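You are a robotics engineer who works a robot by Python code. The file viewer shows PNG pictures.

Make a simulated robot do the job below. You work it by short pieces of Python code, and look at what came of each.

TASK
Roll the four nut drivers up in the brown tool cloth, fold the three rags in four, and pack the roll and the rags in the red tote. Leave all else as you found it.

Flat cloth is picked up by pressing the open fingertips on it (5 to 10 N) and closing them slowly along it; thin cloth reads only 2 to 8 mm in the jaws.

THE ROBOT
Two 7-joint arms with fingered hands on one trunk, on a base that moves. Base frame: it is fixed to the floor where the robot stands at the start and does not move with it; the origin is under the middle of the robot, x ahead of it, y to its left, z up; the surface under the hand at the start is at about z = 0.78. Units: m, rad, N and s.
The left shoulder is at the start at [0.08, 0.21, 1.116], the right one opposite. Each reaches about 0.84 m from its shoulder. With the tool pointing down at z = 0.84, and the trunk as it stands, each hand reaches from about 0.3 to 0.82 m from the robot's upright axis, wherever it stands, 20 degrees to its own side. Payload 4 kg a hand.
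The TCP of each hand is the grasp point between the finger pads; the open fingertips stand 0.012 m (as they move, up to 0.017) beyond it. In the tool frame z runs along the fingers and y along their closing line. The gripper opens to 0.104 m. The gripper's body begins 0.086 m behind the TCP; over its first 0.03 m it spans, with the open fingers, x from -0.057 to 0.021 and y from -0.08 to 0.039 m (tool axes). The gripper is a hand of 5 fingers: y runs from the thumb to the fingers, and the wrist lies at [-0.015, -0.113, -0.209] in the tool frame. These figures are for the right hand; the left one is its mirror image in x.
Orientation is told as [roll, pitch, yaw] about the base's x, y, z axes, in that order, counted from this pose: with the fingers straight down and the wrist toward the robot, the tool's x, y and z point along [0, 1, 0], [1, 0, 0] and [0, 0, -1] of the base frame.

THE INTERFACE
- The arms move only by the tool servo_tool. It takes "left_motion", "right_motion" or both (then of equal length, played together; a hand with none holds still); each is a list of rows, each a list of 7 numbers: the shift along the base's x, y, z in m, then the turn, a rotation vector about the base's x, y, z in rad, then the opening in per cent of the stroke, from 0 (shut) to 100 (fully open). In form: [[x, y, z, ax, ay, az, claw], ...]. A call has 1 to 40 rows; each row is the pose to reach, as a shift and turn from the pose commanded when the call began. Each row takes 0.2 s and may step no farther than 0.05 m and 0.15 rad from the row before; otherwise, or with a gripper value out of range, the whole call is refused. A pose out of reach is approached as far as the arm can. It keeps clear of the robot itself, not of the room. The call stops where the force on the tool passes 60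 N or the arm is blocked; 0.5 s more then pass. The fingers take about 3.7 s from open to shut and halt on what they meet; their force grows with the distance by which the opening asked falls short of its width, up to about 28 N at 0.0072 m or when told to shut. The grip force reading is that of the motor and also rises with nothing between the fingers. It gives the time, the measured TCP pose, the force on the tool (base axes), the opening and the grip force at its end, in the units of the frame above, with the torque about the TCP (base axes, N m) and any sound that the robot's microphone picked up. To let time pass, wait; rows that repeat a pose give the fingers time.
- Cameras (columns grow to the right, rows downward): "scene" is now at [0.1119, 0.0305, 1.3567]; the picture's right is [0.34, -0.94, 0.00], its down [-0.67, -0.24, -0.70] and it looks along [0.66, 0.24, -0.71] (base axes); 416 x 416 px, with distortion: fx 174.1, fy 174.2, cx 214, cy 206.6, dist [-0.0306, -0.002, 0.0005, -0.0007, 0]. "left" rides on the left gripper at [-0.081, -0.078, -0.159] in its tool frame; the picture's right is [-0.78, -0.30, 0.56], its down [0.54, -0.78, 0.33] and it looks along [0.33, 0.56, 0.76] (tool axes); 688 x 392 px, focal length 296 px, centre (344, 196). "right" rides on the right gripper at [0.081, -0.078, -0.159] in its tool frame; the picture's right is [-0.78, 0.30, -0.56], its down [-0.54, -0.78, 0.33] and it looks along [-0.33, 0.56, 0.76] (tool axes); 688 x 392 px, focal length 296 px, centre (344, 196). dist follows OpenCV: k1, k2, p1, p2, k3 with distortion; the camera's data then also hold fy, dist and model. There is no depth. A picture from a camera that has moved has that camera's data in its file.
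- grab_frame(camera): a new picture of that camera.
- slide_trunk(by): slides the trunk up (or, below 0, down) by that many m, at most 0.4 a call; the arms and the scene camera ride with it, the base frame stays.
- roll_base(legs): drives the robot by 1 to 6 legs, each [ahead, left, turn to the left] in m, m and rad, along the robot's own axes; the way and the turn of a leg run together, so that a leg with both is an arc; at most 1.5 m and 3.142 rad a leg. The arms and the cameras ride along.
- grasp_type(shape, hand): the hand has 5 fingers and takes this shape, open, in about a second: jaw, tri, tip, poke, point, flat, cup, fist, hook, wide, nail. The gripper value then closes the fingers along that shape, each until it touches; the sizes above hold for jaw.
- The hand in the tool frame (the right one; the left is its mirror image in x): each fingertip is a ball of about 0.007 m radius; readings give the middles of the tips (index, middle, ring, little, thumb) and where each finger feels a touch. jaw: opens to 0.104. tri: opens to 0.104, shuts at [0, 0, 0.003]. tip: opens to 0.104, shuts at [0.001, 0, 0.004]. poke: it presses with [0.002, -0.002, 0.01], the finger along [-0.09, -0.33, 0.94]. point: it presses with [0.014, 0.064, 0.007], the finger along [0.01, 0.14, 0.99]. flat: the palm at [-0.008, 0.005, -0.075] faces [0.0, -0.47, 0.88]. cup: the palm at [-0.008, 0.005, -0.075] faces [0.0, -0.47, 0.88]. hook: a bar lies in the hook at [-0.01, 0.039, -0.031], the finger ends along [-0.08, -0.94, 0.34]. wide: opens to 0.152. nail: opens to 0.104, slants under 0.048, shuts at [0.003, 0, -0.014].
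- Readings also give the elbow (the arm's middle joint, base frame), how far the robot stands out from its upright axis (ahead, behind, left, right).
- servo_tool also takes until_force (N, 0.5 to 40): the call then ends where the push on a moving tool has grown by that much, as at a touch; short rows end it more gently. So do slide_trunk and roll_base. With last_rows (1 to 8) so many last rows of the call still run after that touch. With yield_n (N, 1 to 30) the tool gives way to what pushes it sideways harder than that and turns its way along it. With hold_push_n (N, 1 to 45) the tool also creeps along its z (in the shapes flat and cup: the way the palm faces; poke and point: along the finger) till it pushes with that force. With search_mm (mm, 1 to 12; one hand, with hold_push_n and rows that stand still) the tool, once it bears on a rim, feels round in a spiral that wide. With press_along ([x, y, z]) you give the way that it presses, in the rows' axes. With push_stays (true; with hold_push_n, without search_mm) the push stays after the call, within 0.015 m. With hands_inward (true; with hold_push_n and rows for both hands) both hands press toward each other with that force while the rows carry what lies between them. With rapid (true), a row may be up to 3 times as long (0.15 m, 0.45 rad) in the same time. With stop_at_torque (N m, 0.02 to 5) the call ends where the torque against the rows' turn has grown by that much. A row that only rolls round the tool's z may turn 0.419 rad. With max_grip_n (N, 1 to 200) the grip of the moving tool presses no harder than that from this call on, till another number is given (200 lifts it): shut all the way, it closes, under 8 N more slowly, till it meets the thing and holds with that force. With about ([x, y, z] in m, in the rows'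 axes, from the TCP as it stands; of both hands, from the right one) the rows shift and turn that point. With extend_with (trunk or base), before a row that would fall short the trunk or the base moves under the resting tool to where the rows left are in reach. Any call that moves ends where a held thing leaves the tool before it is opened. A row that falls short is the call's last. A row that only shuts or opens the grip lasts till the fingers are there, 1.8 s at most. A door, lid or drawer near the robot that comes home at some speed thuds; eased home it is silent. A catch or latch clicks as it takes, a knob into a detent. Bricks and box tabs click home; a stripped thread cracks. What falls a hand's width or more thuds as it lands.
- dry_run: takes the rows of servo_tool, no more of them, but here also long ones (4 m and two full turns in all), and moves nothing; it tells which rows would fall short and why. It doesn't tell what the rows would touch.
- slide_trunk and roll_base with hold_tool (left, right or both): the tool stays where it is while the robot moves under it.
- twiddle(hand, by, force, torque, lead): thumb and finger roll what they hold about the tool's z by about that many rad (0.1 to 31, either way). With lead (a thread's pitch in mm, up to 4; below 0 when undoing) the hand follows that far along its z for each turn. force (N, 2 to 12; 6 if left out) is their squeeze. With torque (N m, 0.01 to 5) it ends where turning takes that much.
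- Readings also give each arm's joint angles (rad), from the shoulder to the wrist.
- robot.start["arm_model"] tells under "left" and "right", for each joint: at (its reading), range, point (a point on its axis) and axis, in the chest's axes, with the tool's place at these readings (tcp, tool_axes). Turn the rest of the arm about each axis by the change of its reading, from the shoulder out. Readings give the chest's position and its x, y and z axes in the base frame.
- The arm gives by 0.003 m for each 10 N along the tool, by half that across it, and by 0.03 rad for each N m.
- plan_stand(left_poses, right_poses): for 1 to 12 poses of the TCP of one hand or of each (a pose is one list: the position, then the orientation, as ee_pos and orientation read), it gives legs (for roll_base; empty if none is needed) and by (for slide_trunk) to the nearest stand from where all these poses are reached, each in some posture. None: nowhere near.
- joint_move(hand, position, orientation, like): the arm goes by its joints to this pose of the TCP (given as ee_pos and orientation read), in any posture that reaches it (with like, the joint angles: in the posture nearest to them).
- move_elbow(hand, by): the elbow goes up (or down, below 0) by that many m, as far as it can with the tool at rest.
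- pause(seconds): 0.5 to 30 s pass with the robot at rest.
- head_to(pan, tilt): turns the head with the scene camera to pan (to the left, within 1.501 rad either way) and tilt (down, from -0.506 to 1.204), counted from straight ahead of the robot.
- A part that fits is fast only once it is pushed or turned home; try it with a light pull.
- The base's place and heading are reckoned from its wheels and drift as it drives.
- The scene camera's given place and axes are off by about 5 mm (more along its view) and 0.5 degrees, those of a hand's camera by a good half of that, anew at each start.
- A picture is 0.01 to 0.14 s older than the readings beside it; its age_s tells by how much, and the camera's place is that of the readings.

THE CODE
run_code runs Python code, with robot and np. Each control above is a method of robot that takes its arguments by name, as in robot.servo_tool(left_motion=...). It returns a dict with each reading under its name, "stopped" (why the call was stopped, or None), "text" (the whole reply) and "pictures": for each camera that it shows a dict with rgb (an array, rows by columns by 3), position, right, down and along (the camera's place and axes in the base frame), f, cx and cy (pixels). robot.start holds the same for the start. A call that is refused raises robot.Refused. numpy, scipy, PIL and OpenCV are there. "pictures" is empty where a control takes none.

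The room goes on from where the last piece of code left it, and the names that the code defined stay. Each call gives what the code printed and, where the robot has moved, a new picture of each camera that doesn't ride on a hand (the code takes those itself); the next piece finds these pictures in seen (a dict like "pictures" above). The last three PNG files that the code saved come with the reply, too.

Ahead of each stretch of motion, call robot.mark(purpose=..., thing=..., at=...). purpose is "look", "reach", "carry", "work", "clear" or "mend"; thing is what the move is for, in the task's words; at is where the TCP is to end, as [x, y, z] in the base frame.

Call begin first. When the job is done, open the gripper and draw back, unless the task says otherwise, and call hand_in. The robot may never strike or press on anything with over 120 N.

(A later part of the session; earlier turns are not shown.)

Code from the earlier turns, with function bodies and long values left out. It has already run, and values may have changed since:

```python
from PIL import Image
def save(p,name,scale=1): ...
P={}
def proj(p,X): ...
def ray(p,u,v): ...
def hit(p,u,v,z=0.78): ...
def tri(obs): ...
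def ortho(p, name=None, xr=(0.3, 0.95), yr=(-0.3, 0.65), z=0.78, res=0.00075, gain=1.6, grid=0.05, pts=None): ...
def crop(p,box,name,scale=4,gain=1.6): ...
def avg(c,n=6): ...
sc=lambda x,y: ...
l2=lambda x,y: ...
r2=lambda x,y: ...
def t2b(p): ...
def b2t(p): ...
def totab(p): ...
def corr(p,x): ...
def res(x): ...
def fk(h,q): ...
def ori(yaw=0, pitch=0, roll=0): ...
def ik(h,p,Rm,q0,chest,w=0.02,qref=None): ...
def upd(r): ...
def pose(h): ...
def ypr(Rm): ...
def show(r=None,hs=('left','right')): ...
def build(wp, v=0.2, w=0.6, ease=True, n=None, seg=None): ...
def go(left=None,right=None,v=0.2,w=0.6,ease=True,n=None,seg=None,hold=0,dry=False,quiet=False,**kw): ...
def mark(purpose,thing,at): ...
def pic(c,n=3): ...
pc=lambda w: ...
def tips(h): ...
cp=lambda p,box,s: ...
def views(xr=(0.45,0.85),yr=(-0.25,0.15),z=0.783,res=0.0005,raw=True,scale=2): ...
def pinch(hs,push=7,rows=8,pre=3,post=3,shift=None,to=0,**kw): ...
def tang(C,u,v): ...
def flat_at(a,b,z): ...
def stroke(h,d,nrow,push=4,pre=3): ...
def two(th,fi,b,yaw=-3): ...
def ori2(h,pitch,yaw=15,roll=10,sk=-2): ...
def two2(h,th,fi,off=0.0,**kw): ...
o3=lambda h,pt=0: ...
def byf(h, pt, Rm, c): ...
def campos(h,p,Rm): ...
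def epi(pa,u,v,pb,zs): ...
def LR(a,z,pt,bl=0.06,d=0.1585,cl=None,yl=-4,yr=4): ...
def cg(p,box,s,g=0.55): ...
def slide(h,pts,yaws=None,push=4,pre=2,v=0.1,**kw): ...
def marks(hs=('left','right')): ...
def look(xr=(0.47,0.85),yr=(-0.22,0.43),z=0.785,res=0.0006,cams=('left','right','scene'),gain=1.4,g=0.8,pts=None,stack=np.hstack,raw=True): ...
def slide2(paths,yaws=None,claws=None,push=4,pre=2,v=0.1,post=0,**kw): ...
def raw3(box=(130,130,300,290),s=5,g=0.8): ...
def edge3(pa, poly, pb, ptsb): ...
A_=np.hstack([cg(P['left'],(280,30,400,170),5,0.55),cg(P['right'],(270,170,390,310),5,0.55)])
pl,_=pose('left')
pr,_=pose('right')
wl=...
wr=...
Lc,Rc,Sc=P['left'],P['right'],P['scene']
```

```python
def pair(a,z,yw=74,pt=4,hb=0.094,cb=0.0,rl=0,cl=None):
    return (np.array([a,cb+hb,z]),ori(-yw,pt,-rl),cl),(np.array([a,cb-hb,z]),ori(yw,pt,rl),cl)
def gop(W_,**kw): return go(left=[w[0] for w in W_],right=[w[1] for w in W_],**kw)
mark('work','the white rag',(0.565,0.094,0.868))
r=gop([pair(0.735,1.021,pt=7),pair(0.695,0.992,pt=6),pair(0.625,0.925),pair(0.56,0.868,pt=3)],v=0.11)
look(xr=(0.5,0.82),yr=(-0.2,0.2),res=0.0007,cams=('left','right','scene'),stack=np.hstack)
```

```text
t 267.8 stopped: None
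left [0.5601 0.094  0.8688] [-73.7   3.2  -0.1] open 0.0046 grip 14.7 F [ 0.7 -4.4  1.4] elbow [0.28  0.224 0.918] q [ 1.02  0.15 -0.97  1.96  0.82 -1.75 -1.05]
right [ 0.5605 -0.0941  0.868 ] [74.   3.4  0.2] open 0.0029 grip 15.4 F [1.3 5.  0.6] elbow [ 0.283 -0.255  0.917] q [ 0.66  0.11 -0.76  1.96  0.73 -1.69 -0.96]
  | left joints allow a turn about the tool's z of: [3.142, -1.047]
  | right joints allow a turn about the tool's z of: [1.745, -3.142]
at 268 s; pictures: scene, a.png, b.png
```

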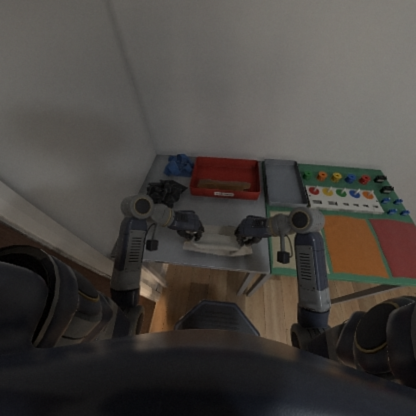

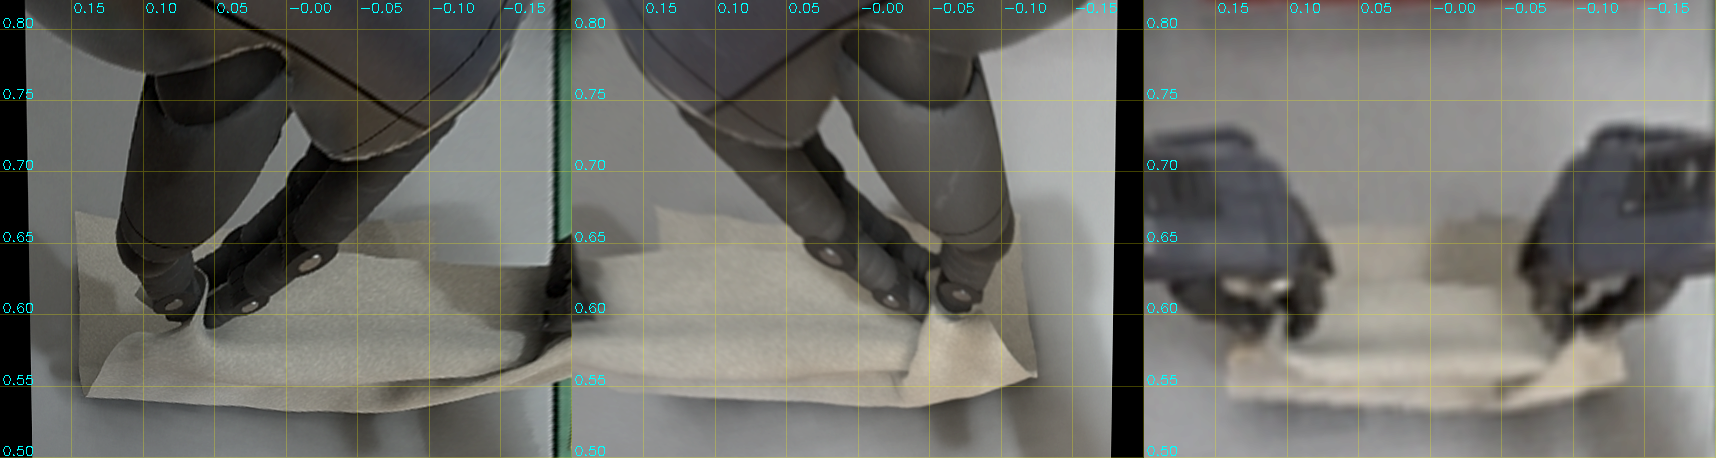

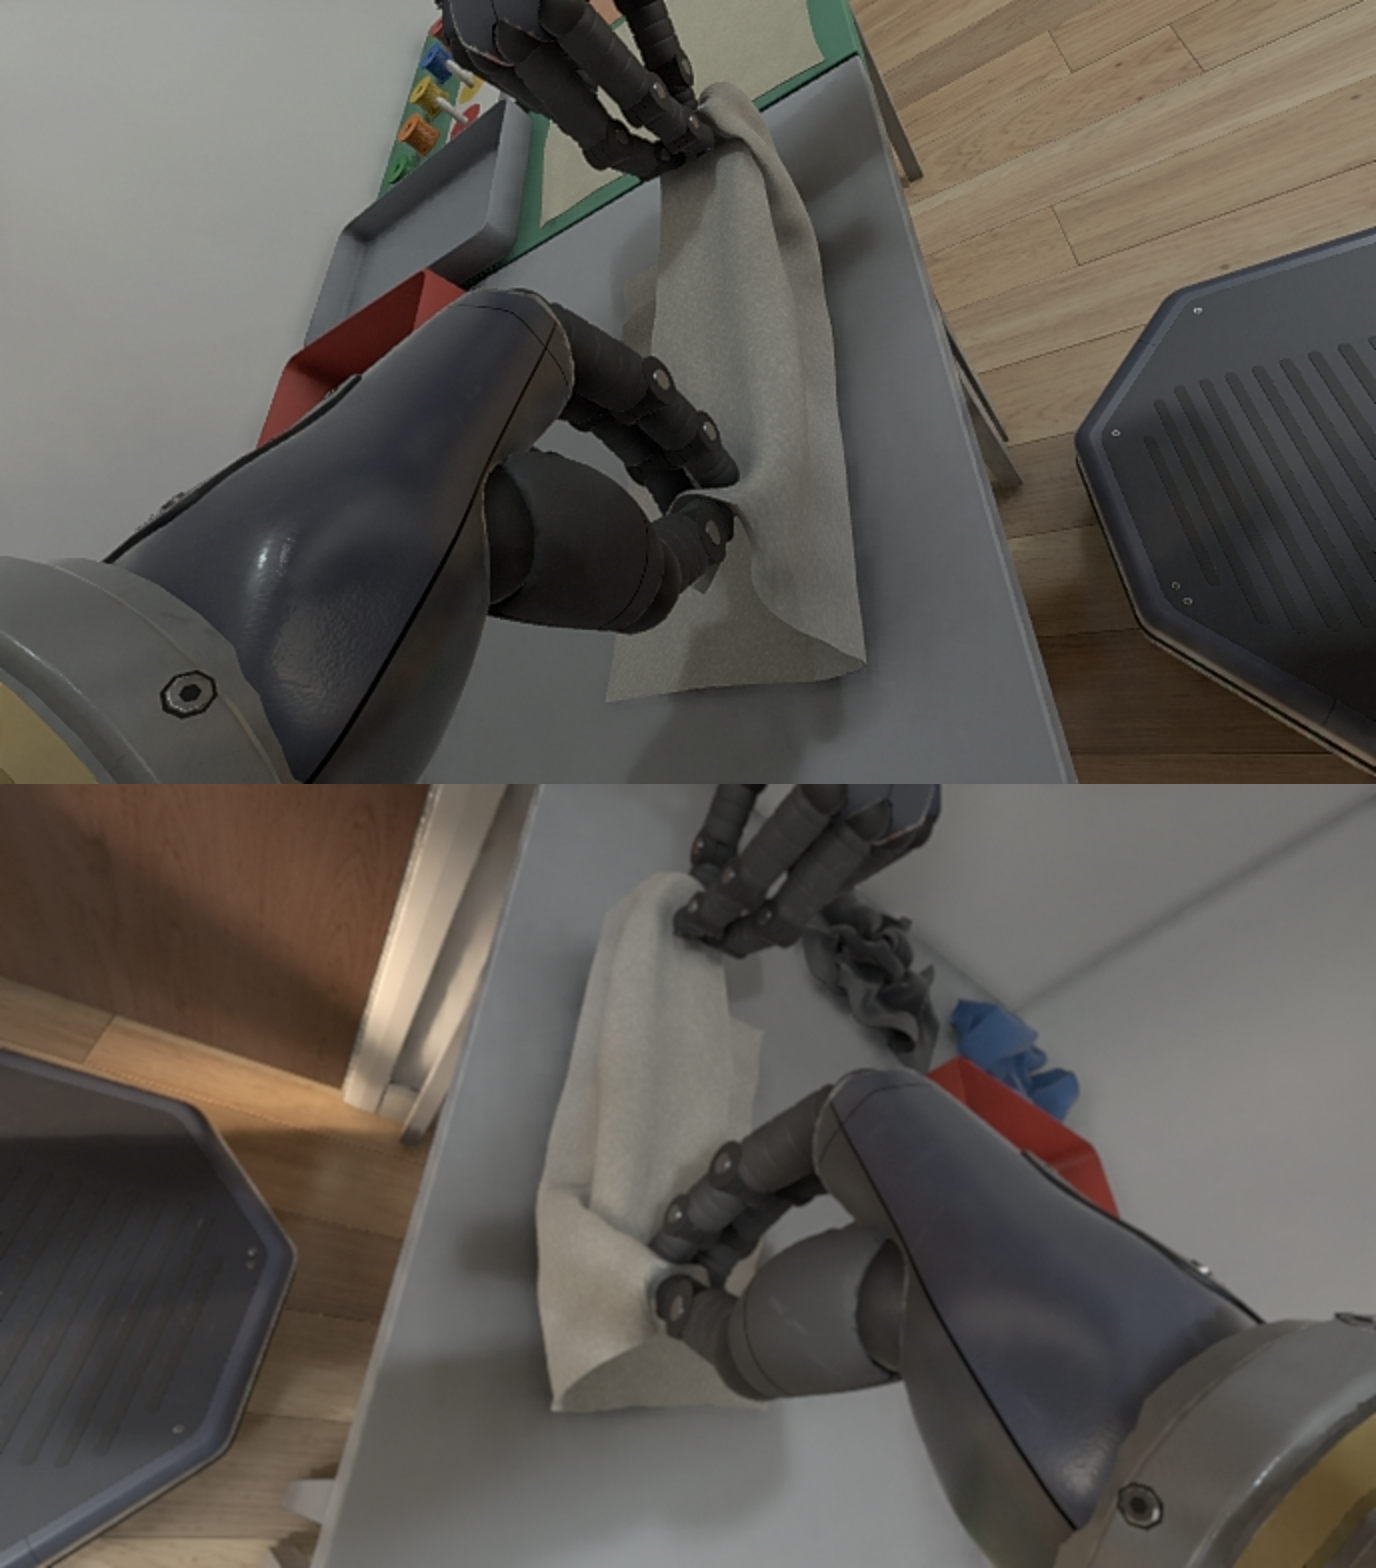

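```python
mark('work','the white rag',(0.642,0.112,0.802))
r=gop([pair(0.605,0.853,yw=78,pt=2,cb=0.008),pair(0.642,0.825,yw=82,pt=1,cb=0.016),pair(0.642,0.804,yw=84,pt=1,cb=0.017)],v=0.08)
look(xr=(0.5,0.72),yr=(-0.16,0.2),res=0.0005,cams=('left','right','scene'),stack=np.vstack)
```

```text
t 270.1 stopped: None
left [0.6414 0.1101 0.8036] [-84.    1.    0.1] open 0.0046 grip 14.8 F [-0.1 -4.3 -0.6] elbow [0.355 0.29  0.945] q [ 0.79  0.48 -0.97  1.46  1.02 -1.52 -1.24]
right [ 0.6412 -0.0769  0.804 ] [84.1  0.9  0.1] open 0.0026 grip 14.8 F [-0.1  4.8  1.8] elbow [ 0.37  -0.298  0.938] q [ 0.49  0.43 -0.82  1.47  0.91 -1.46 -1.1 ]
  | left joints allow a turn about the tool's z of: [2.269, -2.793]
  | right joints allow a turn about the tool's z of: [2.618, -2.443]
at 270 s; pictures: scene, a.png, b.png
```

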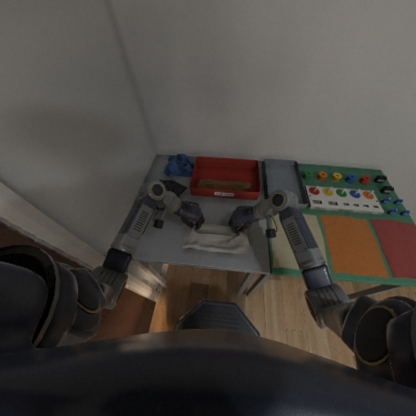

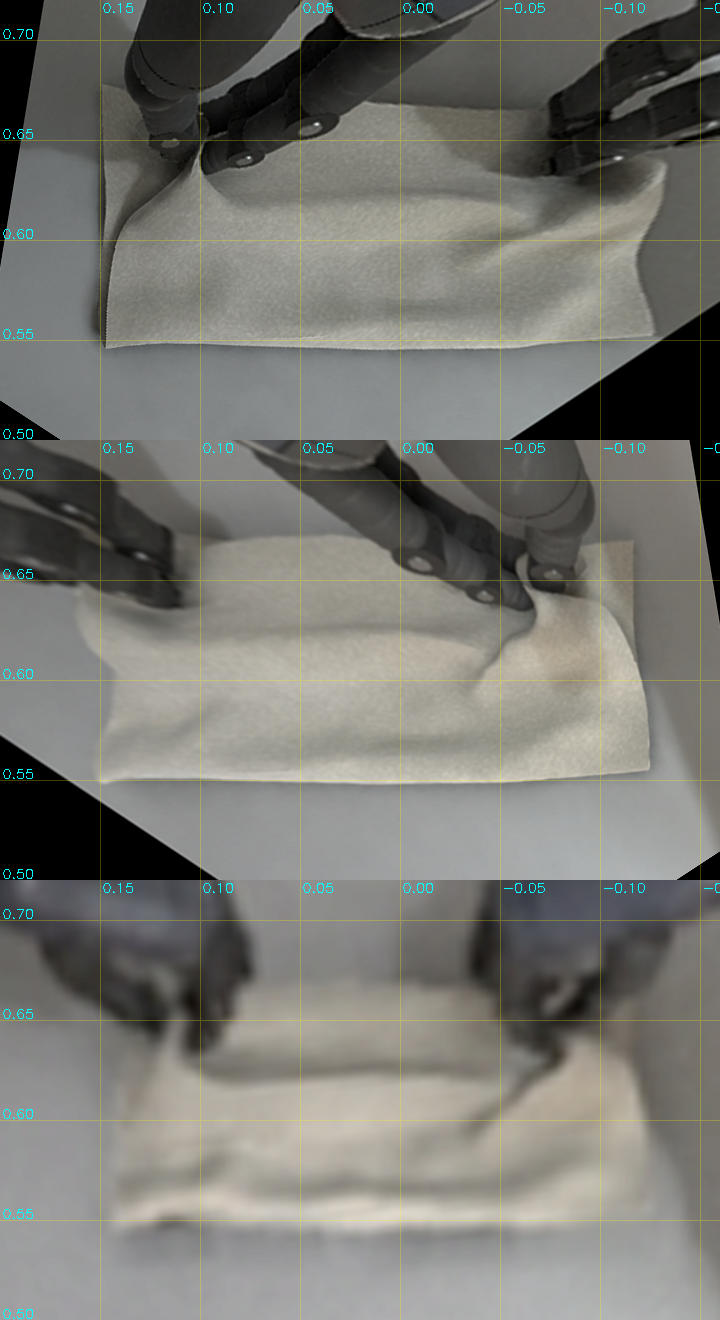

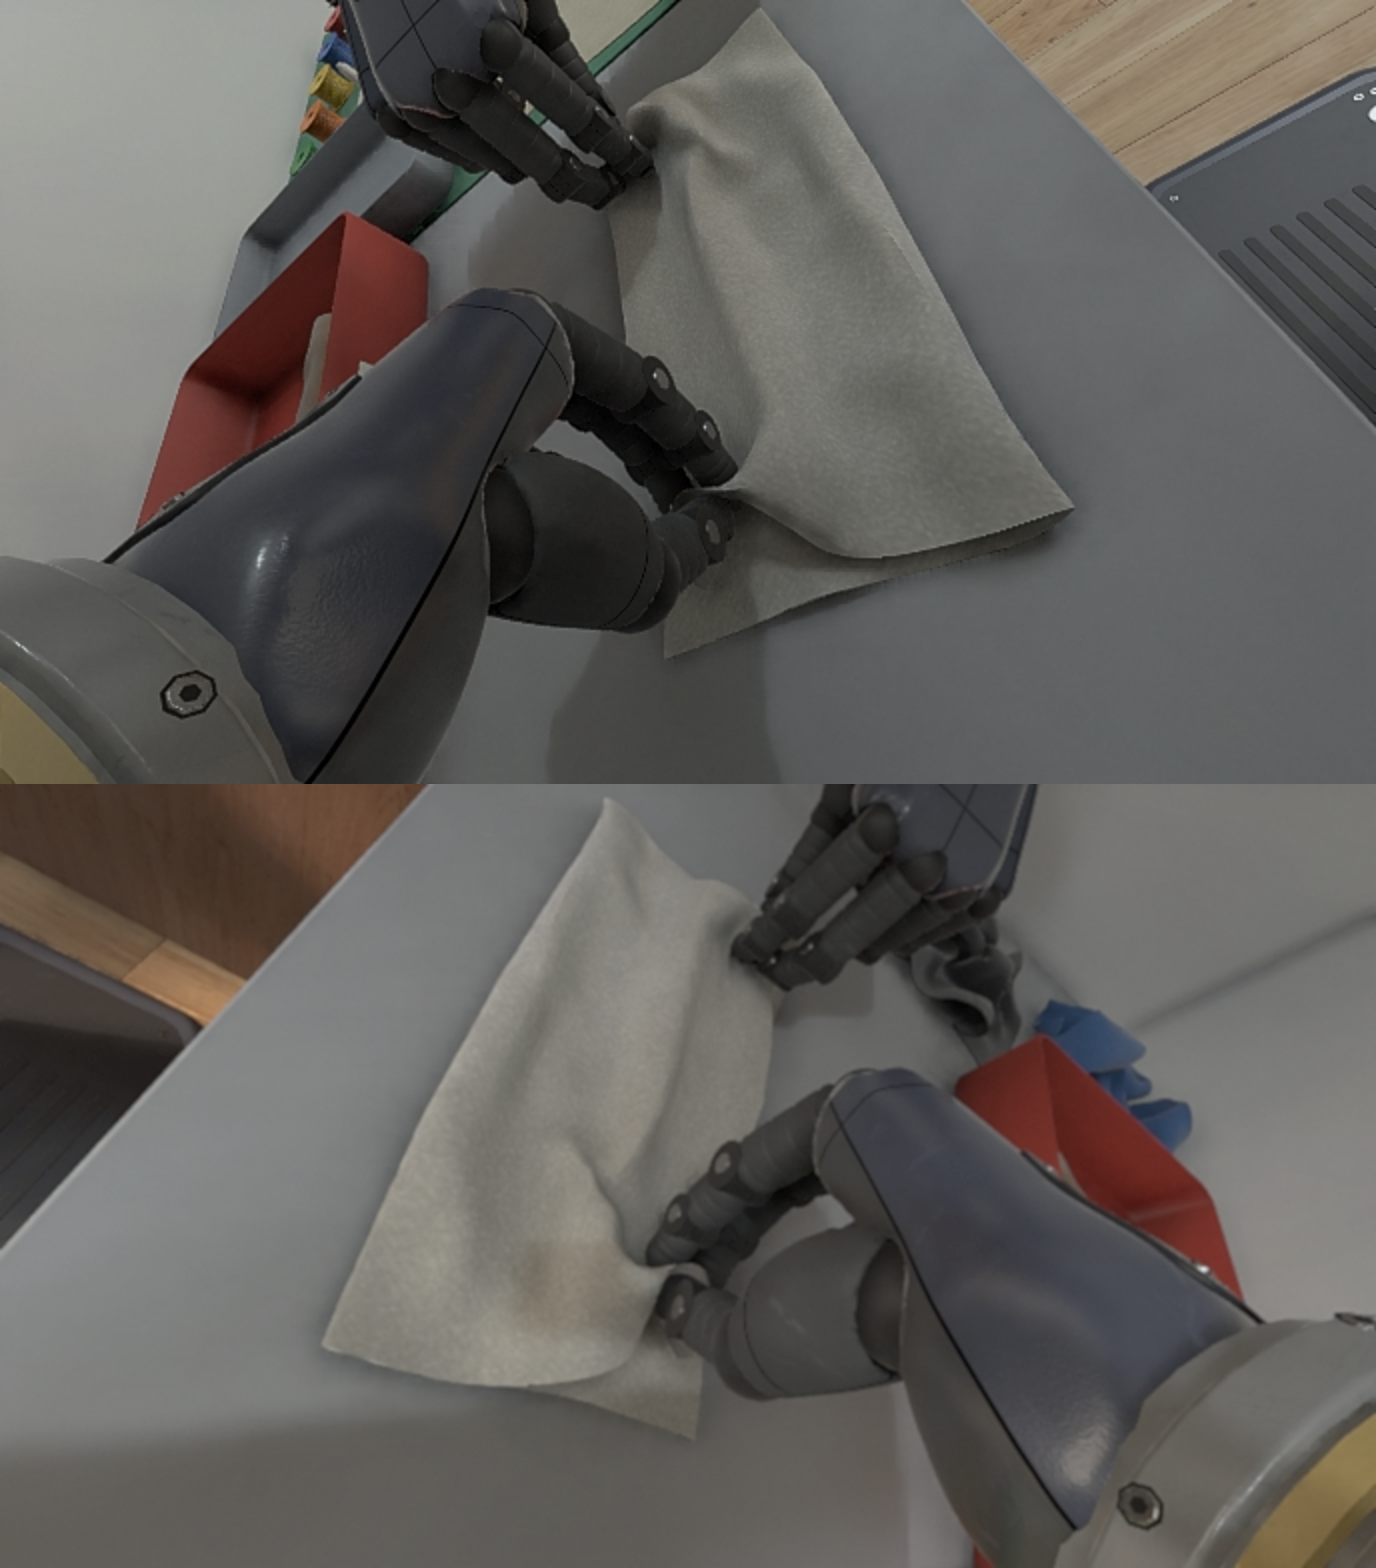

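```python
mark('clear','the white rag',(0.645,0.17,0.85))
r=gop([pair(0.645,0.802,yw=84,pt=1,cb=0.017,hb=0.104,cl=16),pair(0.646,0.801,yw=84,pt=1,cb=0.017,hb=0.135,cl=30),pair(0.646,0.812,yw=84,pt=1,cb=0.017,hb=0.155,cl=36),pair(0.64,0.86,yw=84,pt=1,cb=0.012,hb=0.15,cl=45)],seg=[0.8,0.7,0.4,0.6])
look(xr=(0.5,0.72),yr=(-0.16,0.2),res=0.0005,cams=('left','right','scene'),stack=np.vstack)
```

```text
t 274.0 stopped: None
left [0.6403 0.1642 0.8591] [-84.    0.8   0.1] open 0.0455 grip 0.0 F [-0.3 -1.4 -1.4] elbow [0.362 0.316 0.958] q [ 0.88  0.58 -0.91  1.54  1.12 -1.7  -1.23]
right [ 0.6404 -0.1381  0.8588] [84.1  0.8 -0.4] open 0.0452 grip 0.0 F [ 0.4  2.1 -1.2] elbow [ 0.372 -0.316  0.943] q [ 0.61  0.48 -0.74  1.59  0.97 -1.68 -1.12]
  | left joints allow a turn about the tool's z of: [2.269, -2.618]
  | right joints allow a turn about the tool's z of: [2.443, -2.443]
at 274 s; pictures: scene, a.png, b.png
```

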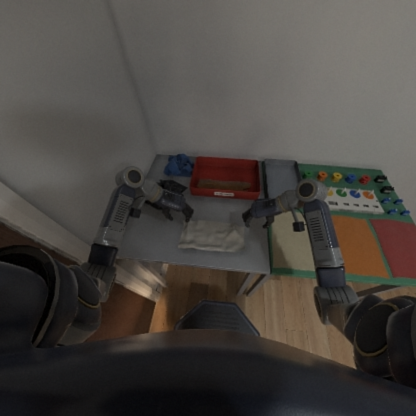

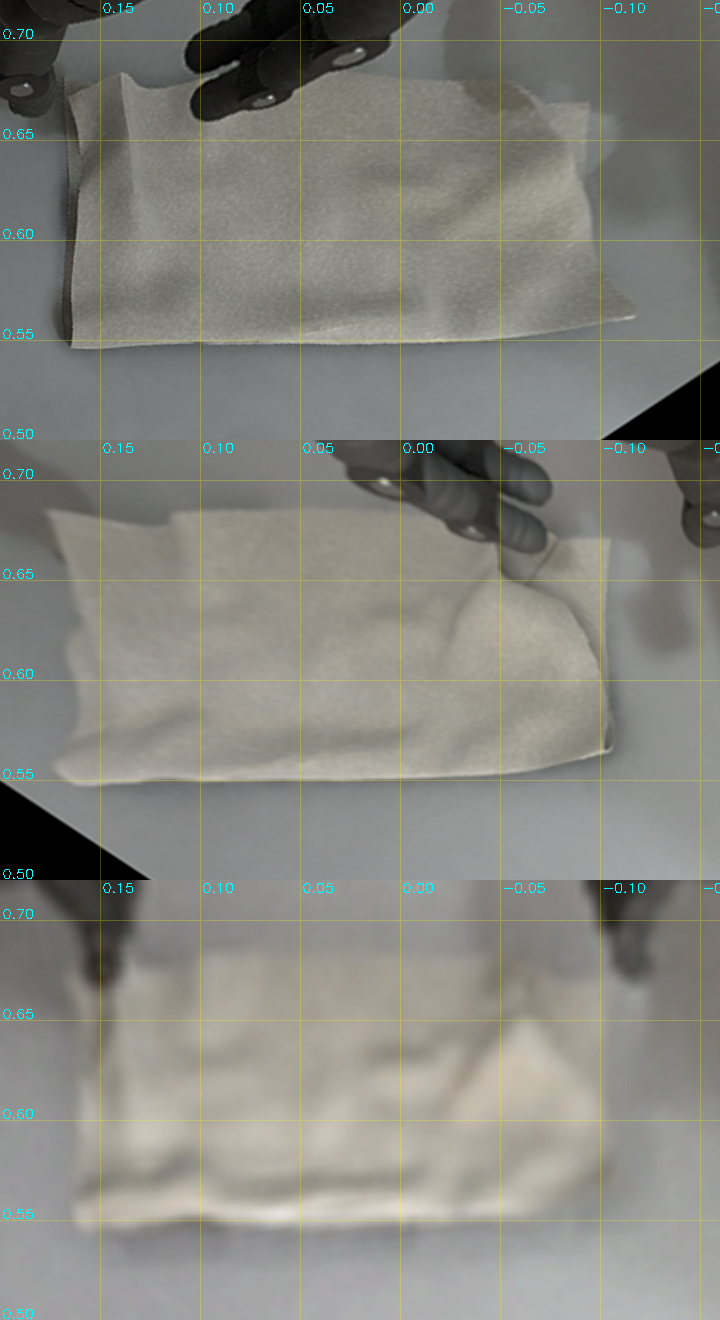

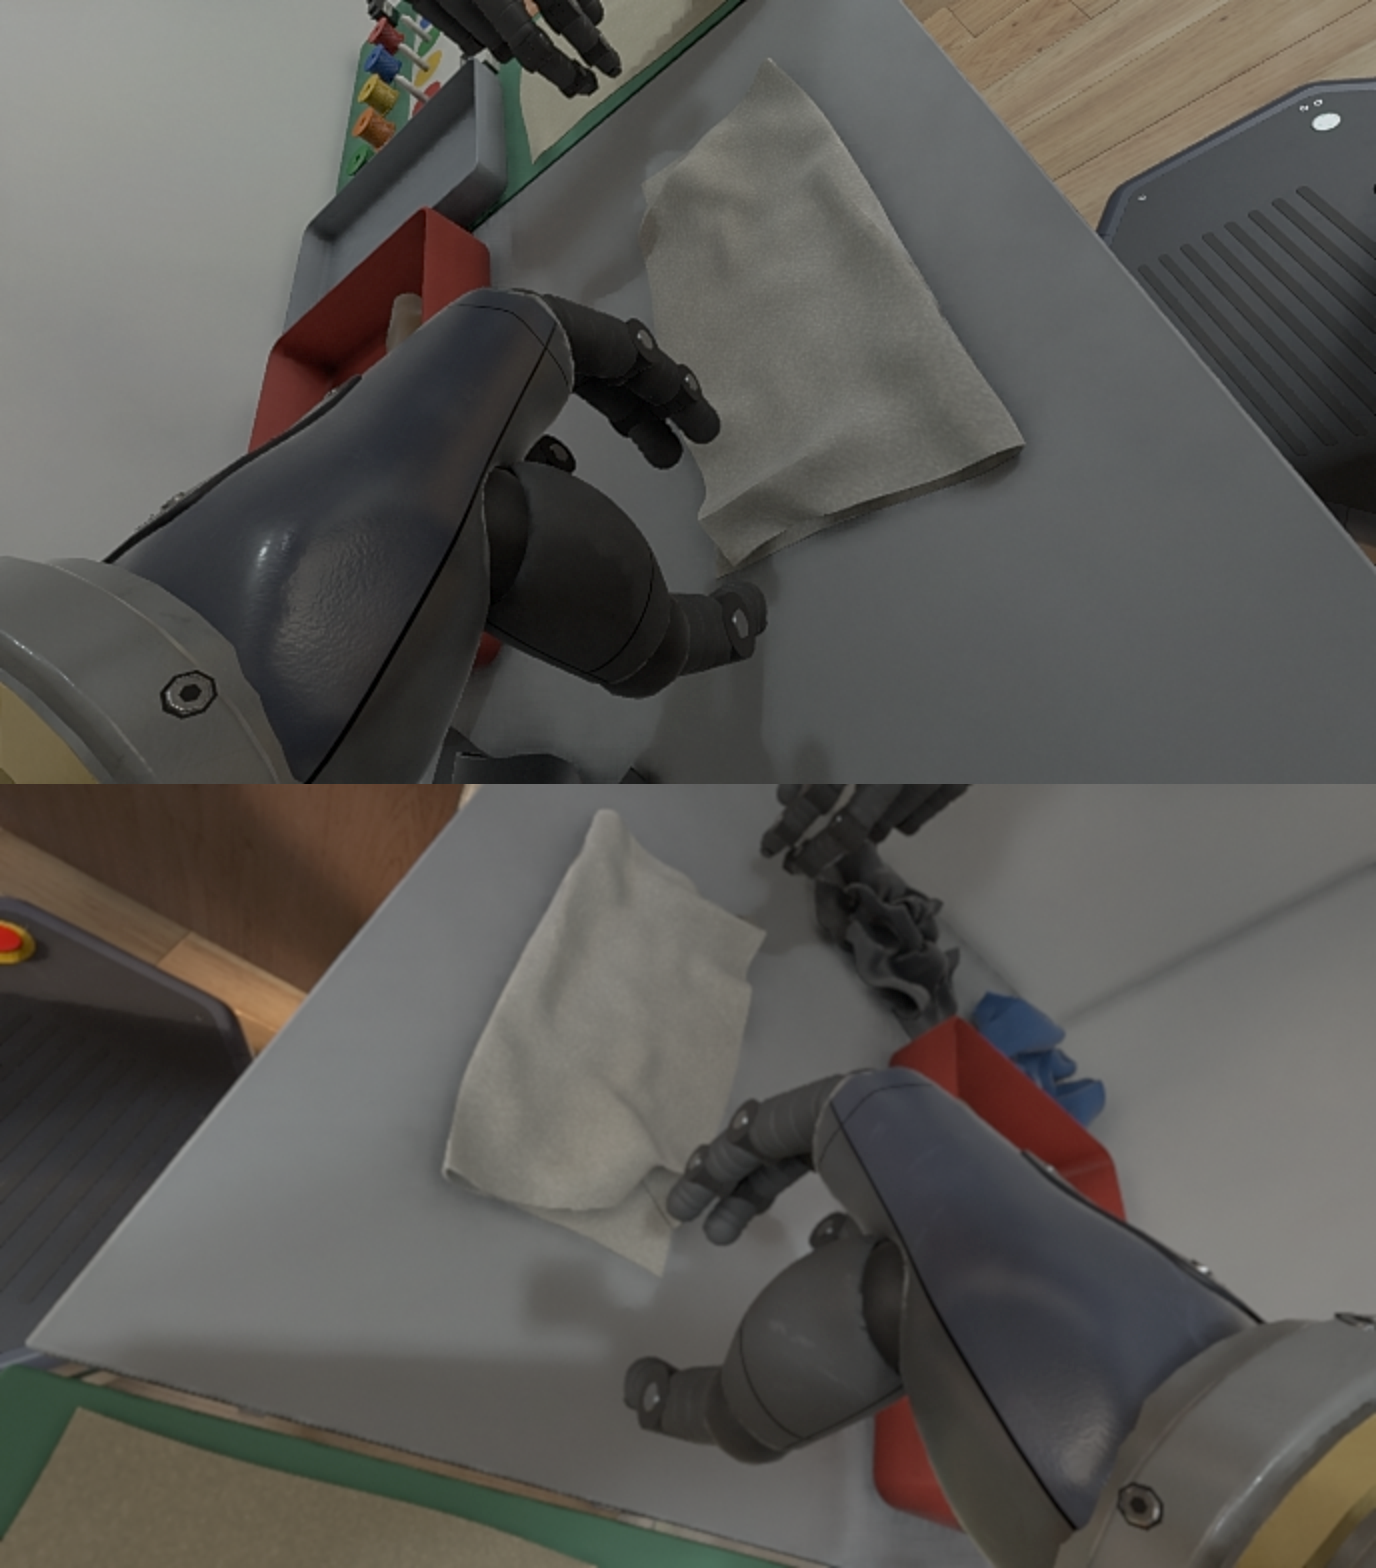

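```python
mark('reach','the white rag',(0.614,0.03,0.795))
wl=[(np.array([0.665,0.205,0.885]),ori(-58,0,0),36),(np.array([0.69,0.235,0.895]),ori(-35,0,0),26),(np.array([0.70,0.24,0.895]),ori(-28,0,0),22)]
wr=[(np.array([0.625,-0.05,0.855]),ori(87,1,0),56),(np.array([0.614,0.028,0.82]),ori(90,1,0),64),(np.array([0.614,0.030,0.7955]),ori(90,1,0),64)]
r=go(left=wl,right=wr,seg=[0.9,0.8,0.5])
print(tips('right')[[0,1,4]])
r=pinch(('right',),push=7,rows=14,pre=2,post=3,max_grip_n=15)
print(tips('right')[[0,1,4]])
look(xr=(0.5,0.72),yr=(-0.16,0.2),res=0.0005,cams=('left','right','scene'),stack=np.vstack)
```

```text
t 276.8 stopped: None
left [0.7004 0.2405 0.8954] [-28.   -0.3  -0.1] open 0.0235 grip 0.0 F [-1.1 -1.1 -1.2] elbow [0.349 0.305 0.949] q [ 0.91  0.52 -0.76  1.7   0.7  -1.49 -0.46]
right [0.6139 0.0308 0.795 ] [90.   0.7  0.3] open 0.067 grip 0.0 F [0.6 1.1 1.9] elbow [ 0.4   -0.273  0.944] q [ 0.2   0.48 -0.87  1.39  0.89 -1.3  -0.94]
  | left joints allow a turn about the tool's z of: [2.793, -1.745]
  | right joints allow a turn about the tool's z of: [4.014, -2.269]
[[ 0.6052  0.0706  0.7915]
 [ 0.6227  0.0707  0.7915]
 [ 0.6143 -0.0105  0.7909]]
t 284.9 stopped: None
right [0.615  0.031  0.7923] [90.   1.1  0.2] open 0.0096 grip 15.0 F [1.1 0.3 6.9] elbow [ 0.399 -0.273  0.944] q [ 0.2   0.48 -0.87  1.38  0.9  -1.29 -0.96]
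  | left_mean force: [-0.76, -1.33, -1.15]
  | right_mean force: [0.11, 0.97, 6.35]
  | right joints allow a turn about the tool's z of: [4.014, -2.269]
[[0.6073 0.0426 0.7897]
 [0.6236 0.0419 0.7897]
 [0.6143 0.0266 0.7914]]
at 285 s; pictures: scene, a.png, b.png
```

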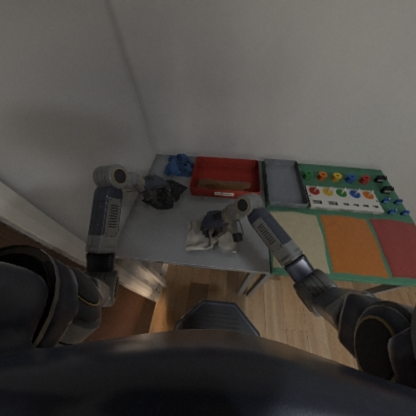

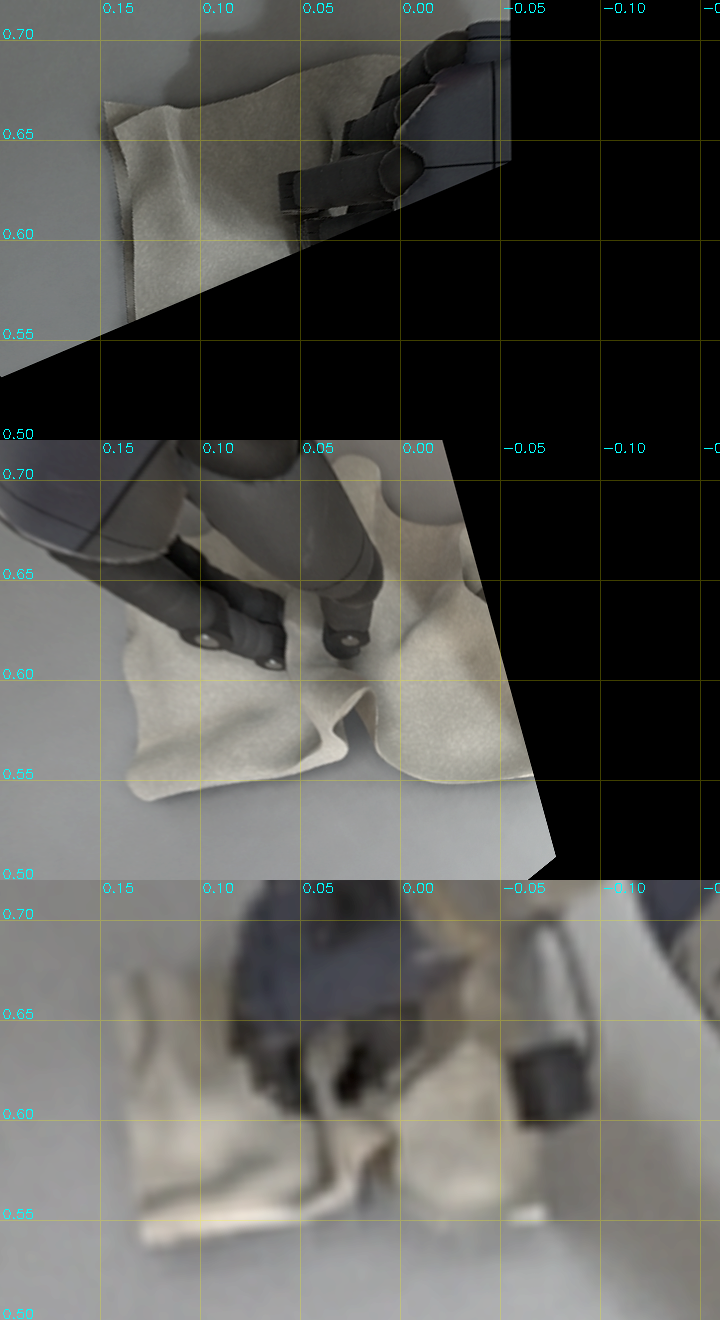

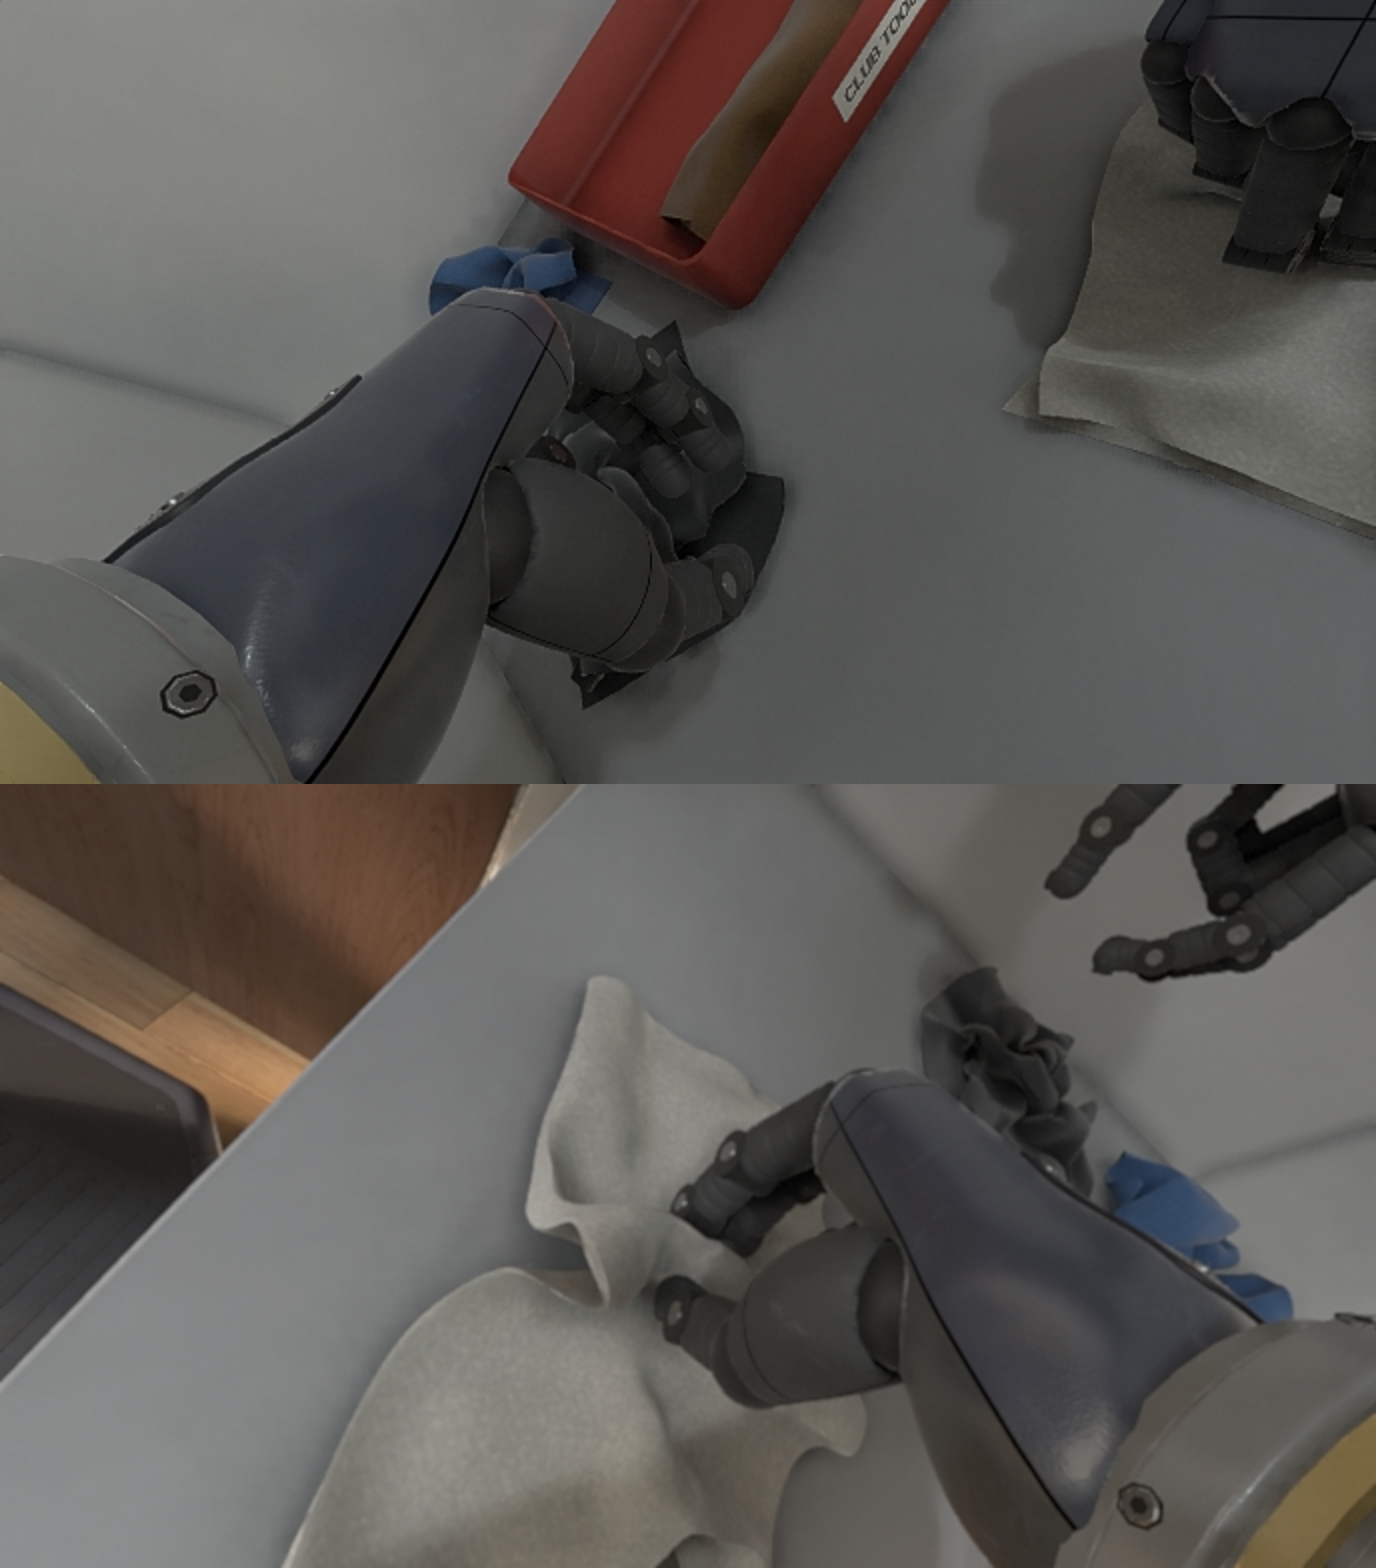

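```python
mark('work','the white rag',(0.64,0.01,0.925))
r=go(right=[(np.array([0.615,0.031,0.85]),ori(90,1,0),None),(np.array([0.63,0.02,0.925]),ori(84,1,0),None)],v=0.1)
raw3(box=(160,170,270,280),s=8)
```

```text
t 287.0 stopped: None
right [0.6293 0.0194 0.9217] [84.1  0.8  0.2] open 0.0072 grip 15.1 F [ 0.2  1.6 -1. ] elbow [ 0.448 -0.277  0.972] q [ 0.18  0.67 -0.77  1.61  0.94 -1.55 -0.63]
  | right joints allow a turn about the tool's z of: [1.92, -2.618]
at 288 s; pictures: scene, b.png, a.png
```

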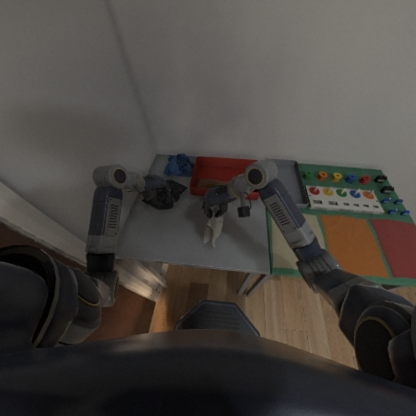

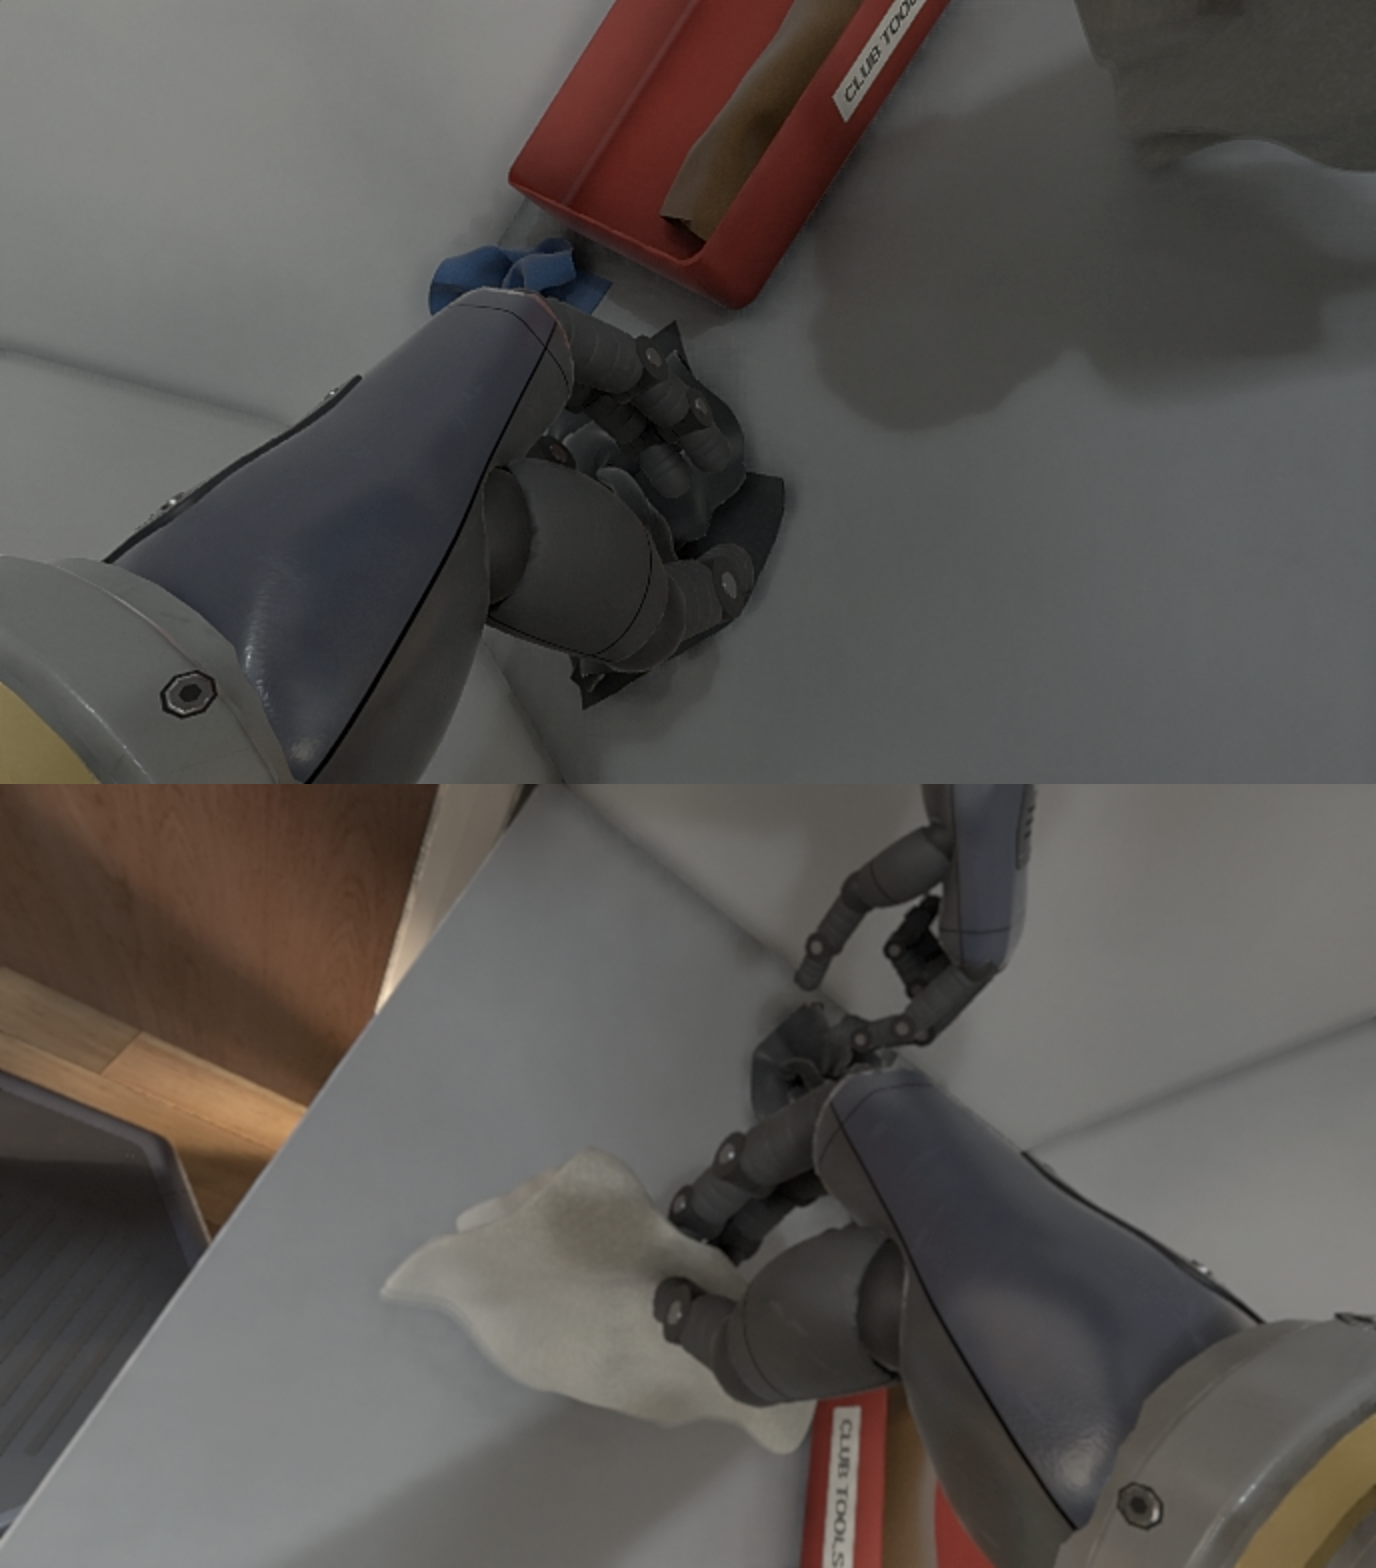

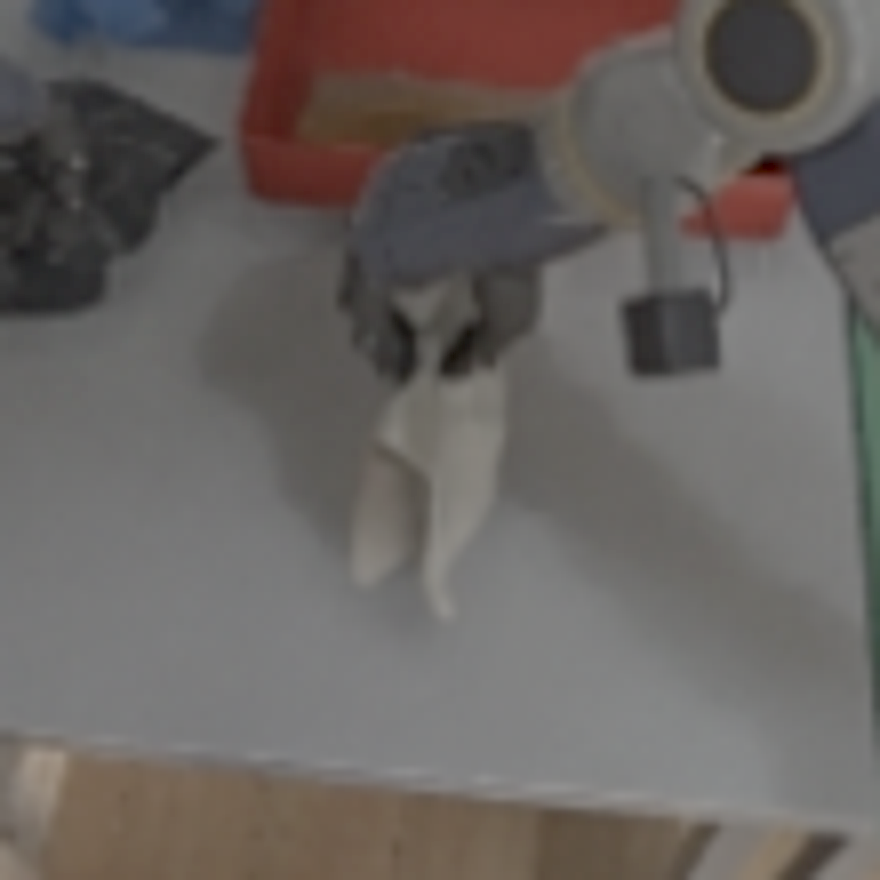

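```python
wr=[(np.array([0.75,-0.035,0.972]),ori(45,9,0),None),(np.array([0.91,-0.082,0.975]),ori(10,27,0),None),(np.array([1.005,-0.09,0.95]),ori(0,36,0),None),(np.array([1.018,-0.09,0.915]),ori(0,36,0),None)]
r=go(right=wr,v=0.16,dry=True)
if 'every row is in reach' in r['text']:
    mark('carry','the white rag',(0.945,-0.09,0.805))
    r=go(right=wr,v=0.16,hold=1)
    raw3(box=(190,130,300,240),s=8)
```

```text
17 rows; every row is in reach
right fingertips at the last pose, as now bent (base frame): [[1.023, 0.142, 0.918], [1.025, 0.126, 0.918], [0.977, 0.099, 0.966], [0.976, 0.087, 0.968], [1.01, 0.133, 0.911]]
t 292.5 stopped: None
right [ 1.0174 -0.0905  0.9147] [ 0.2 36.  -0.5] open 0.007 grip 15.1 F [0.5 3.  0.8] elbow [ 0.517 -0.206  1.035] q [-0.14  0.99 -0.37  0.49 -0.72 -0.36  1.09]
  | right joints allow a turn about the tool's z of: [0.524, -0.175]
at 293 s; pictures: scene, b.png, a.png
```

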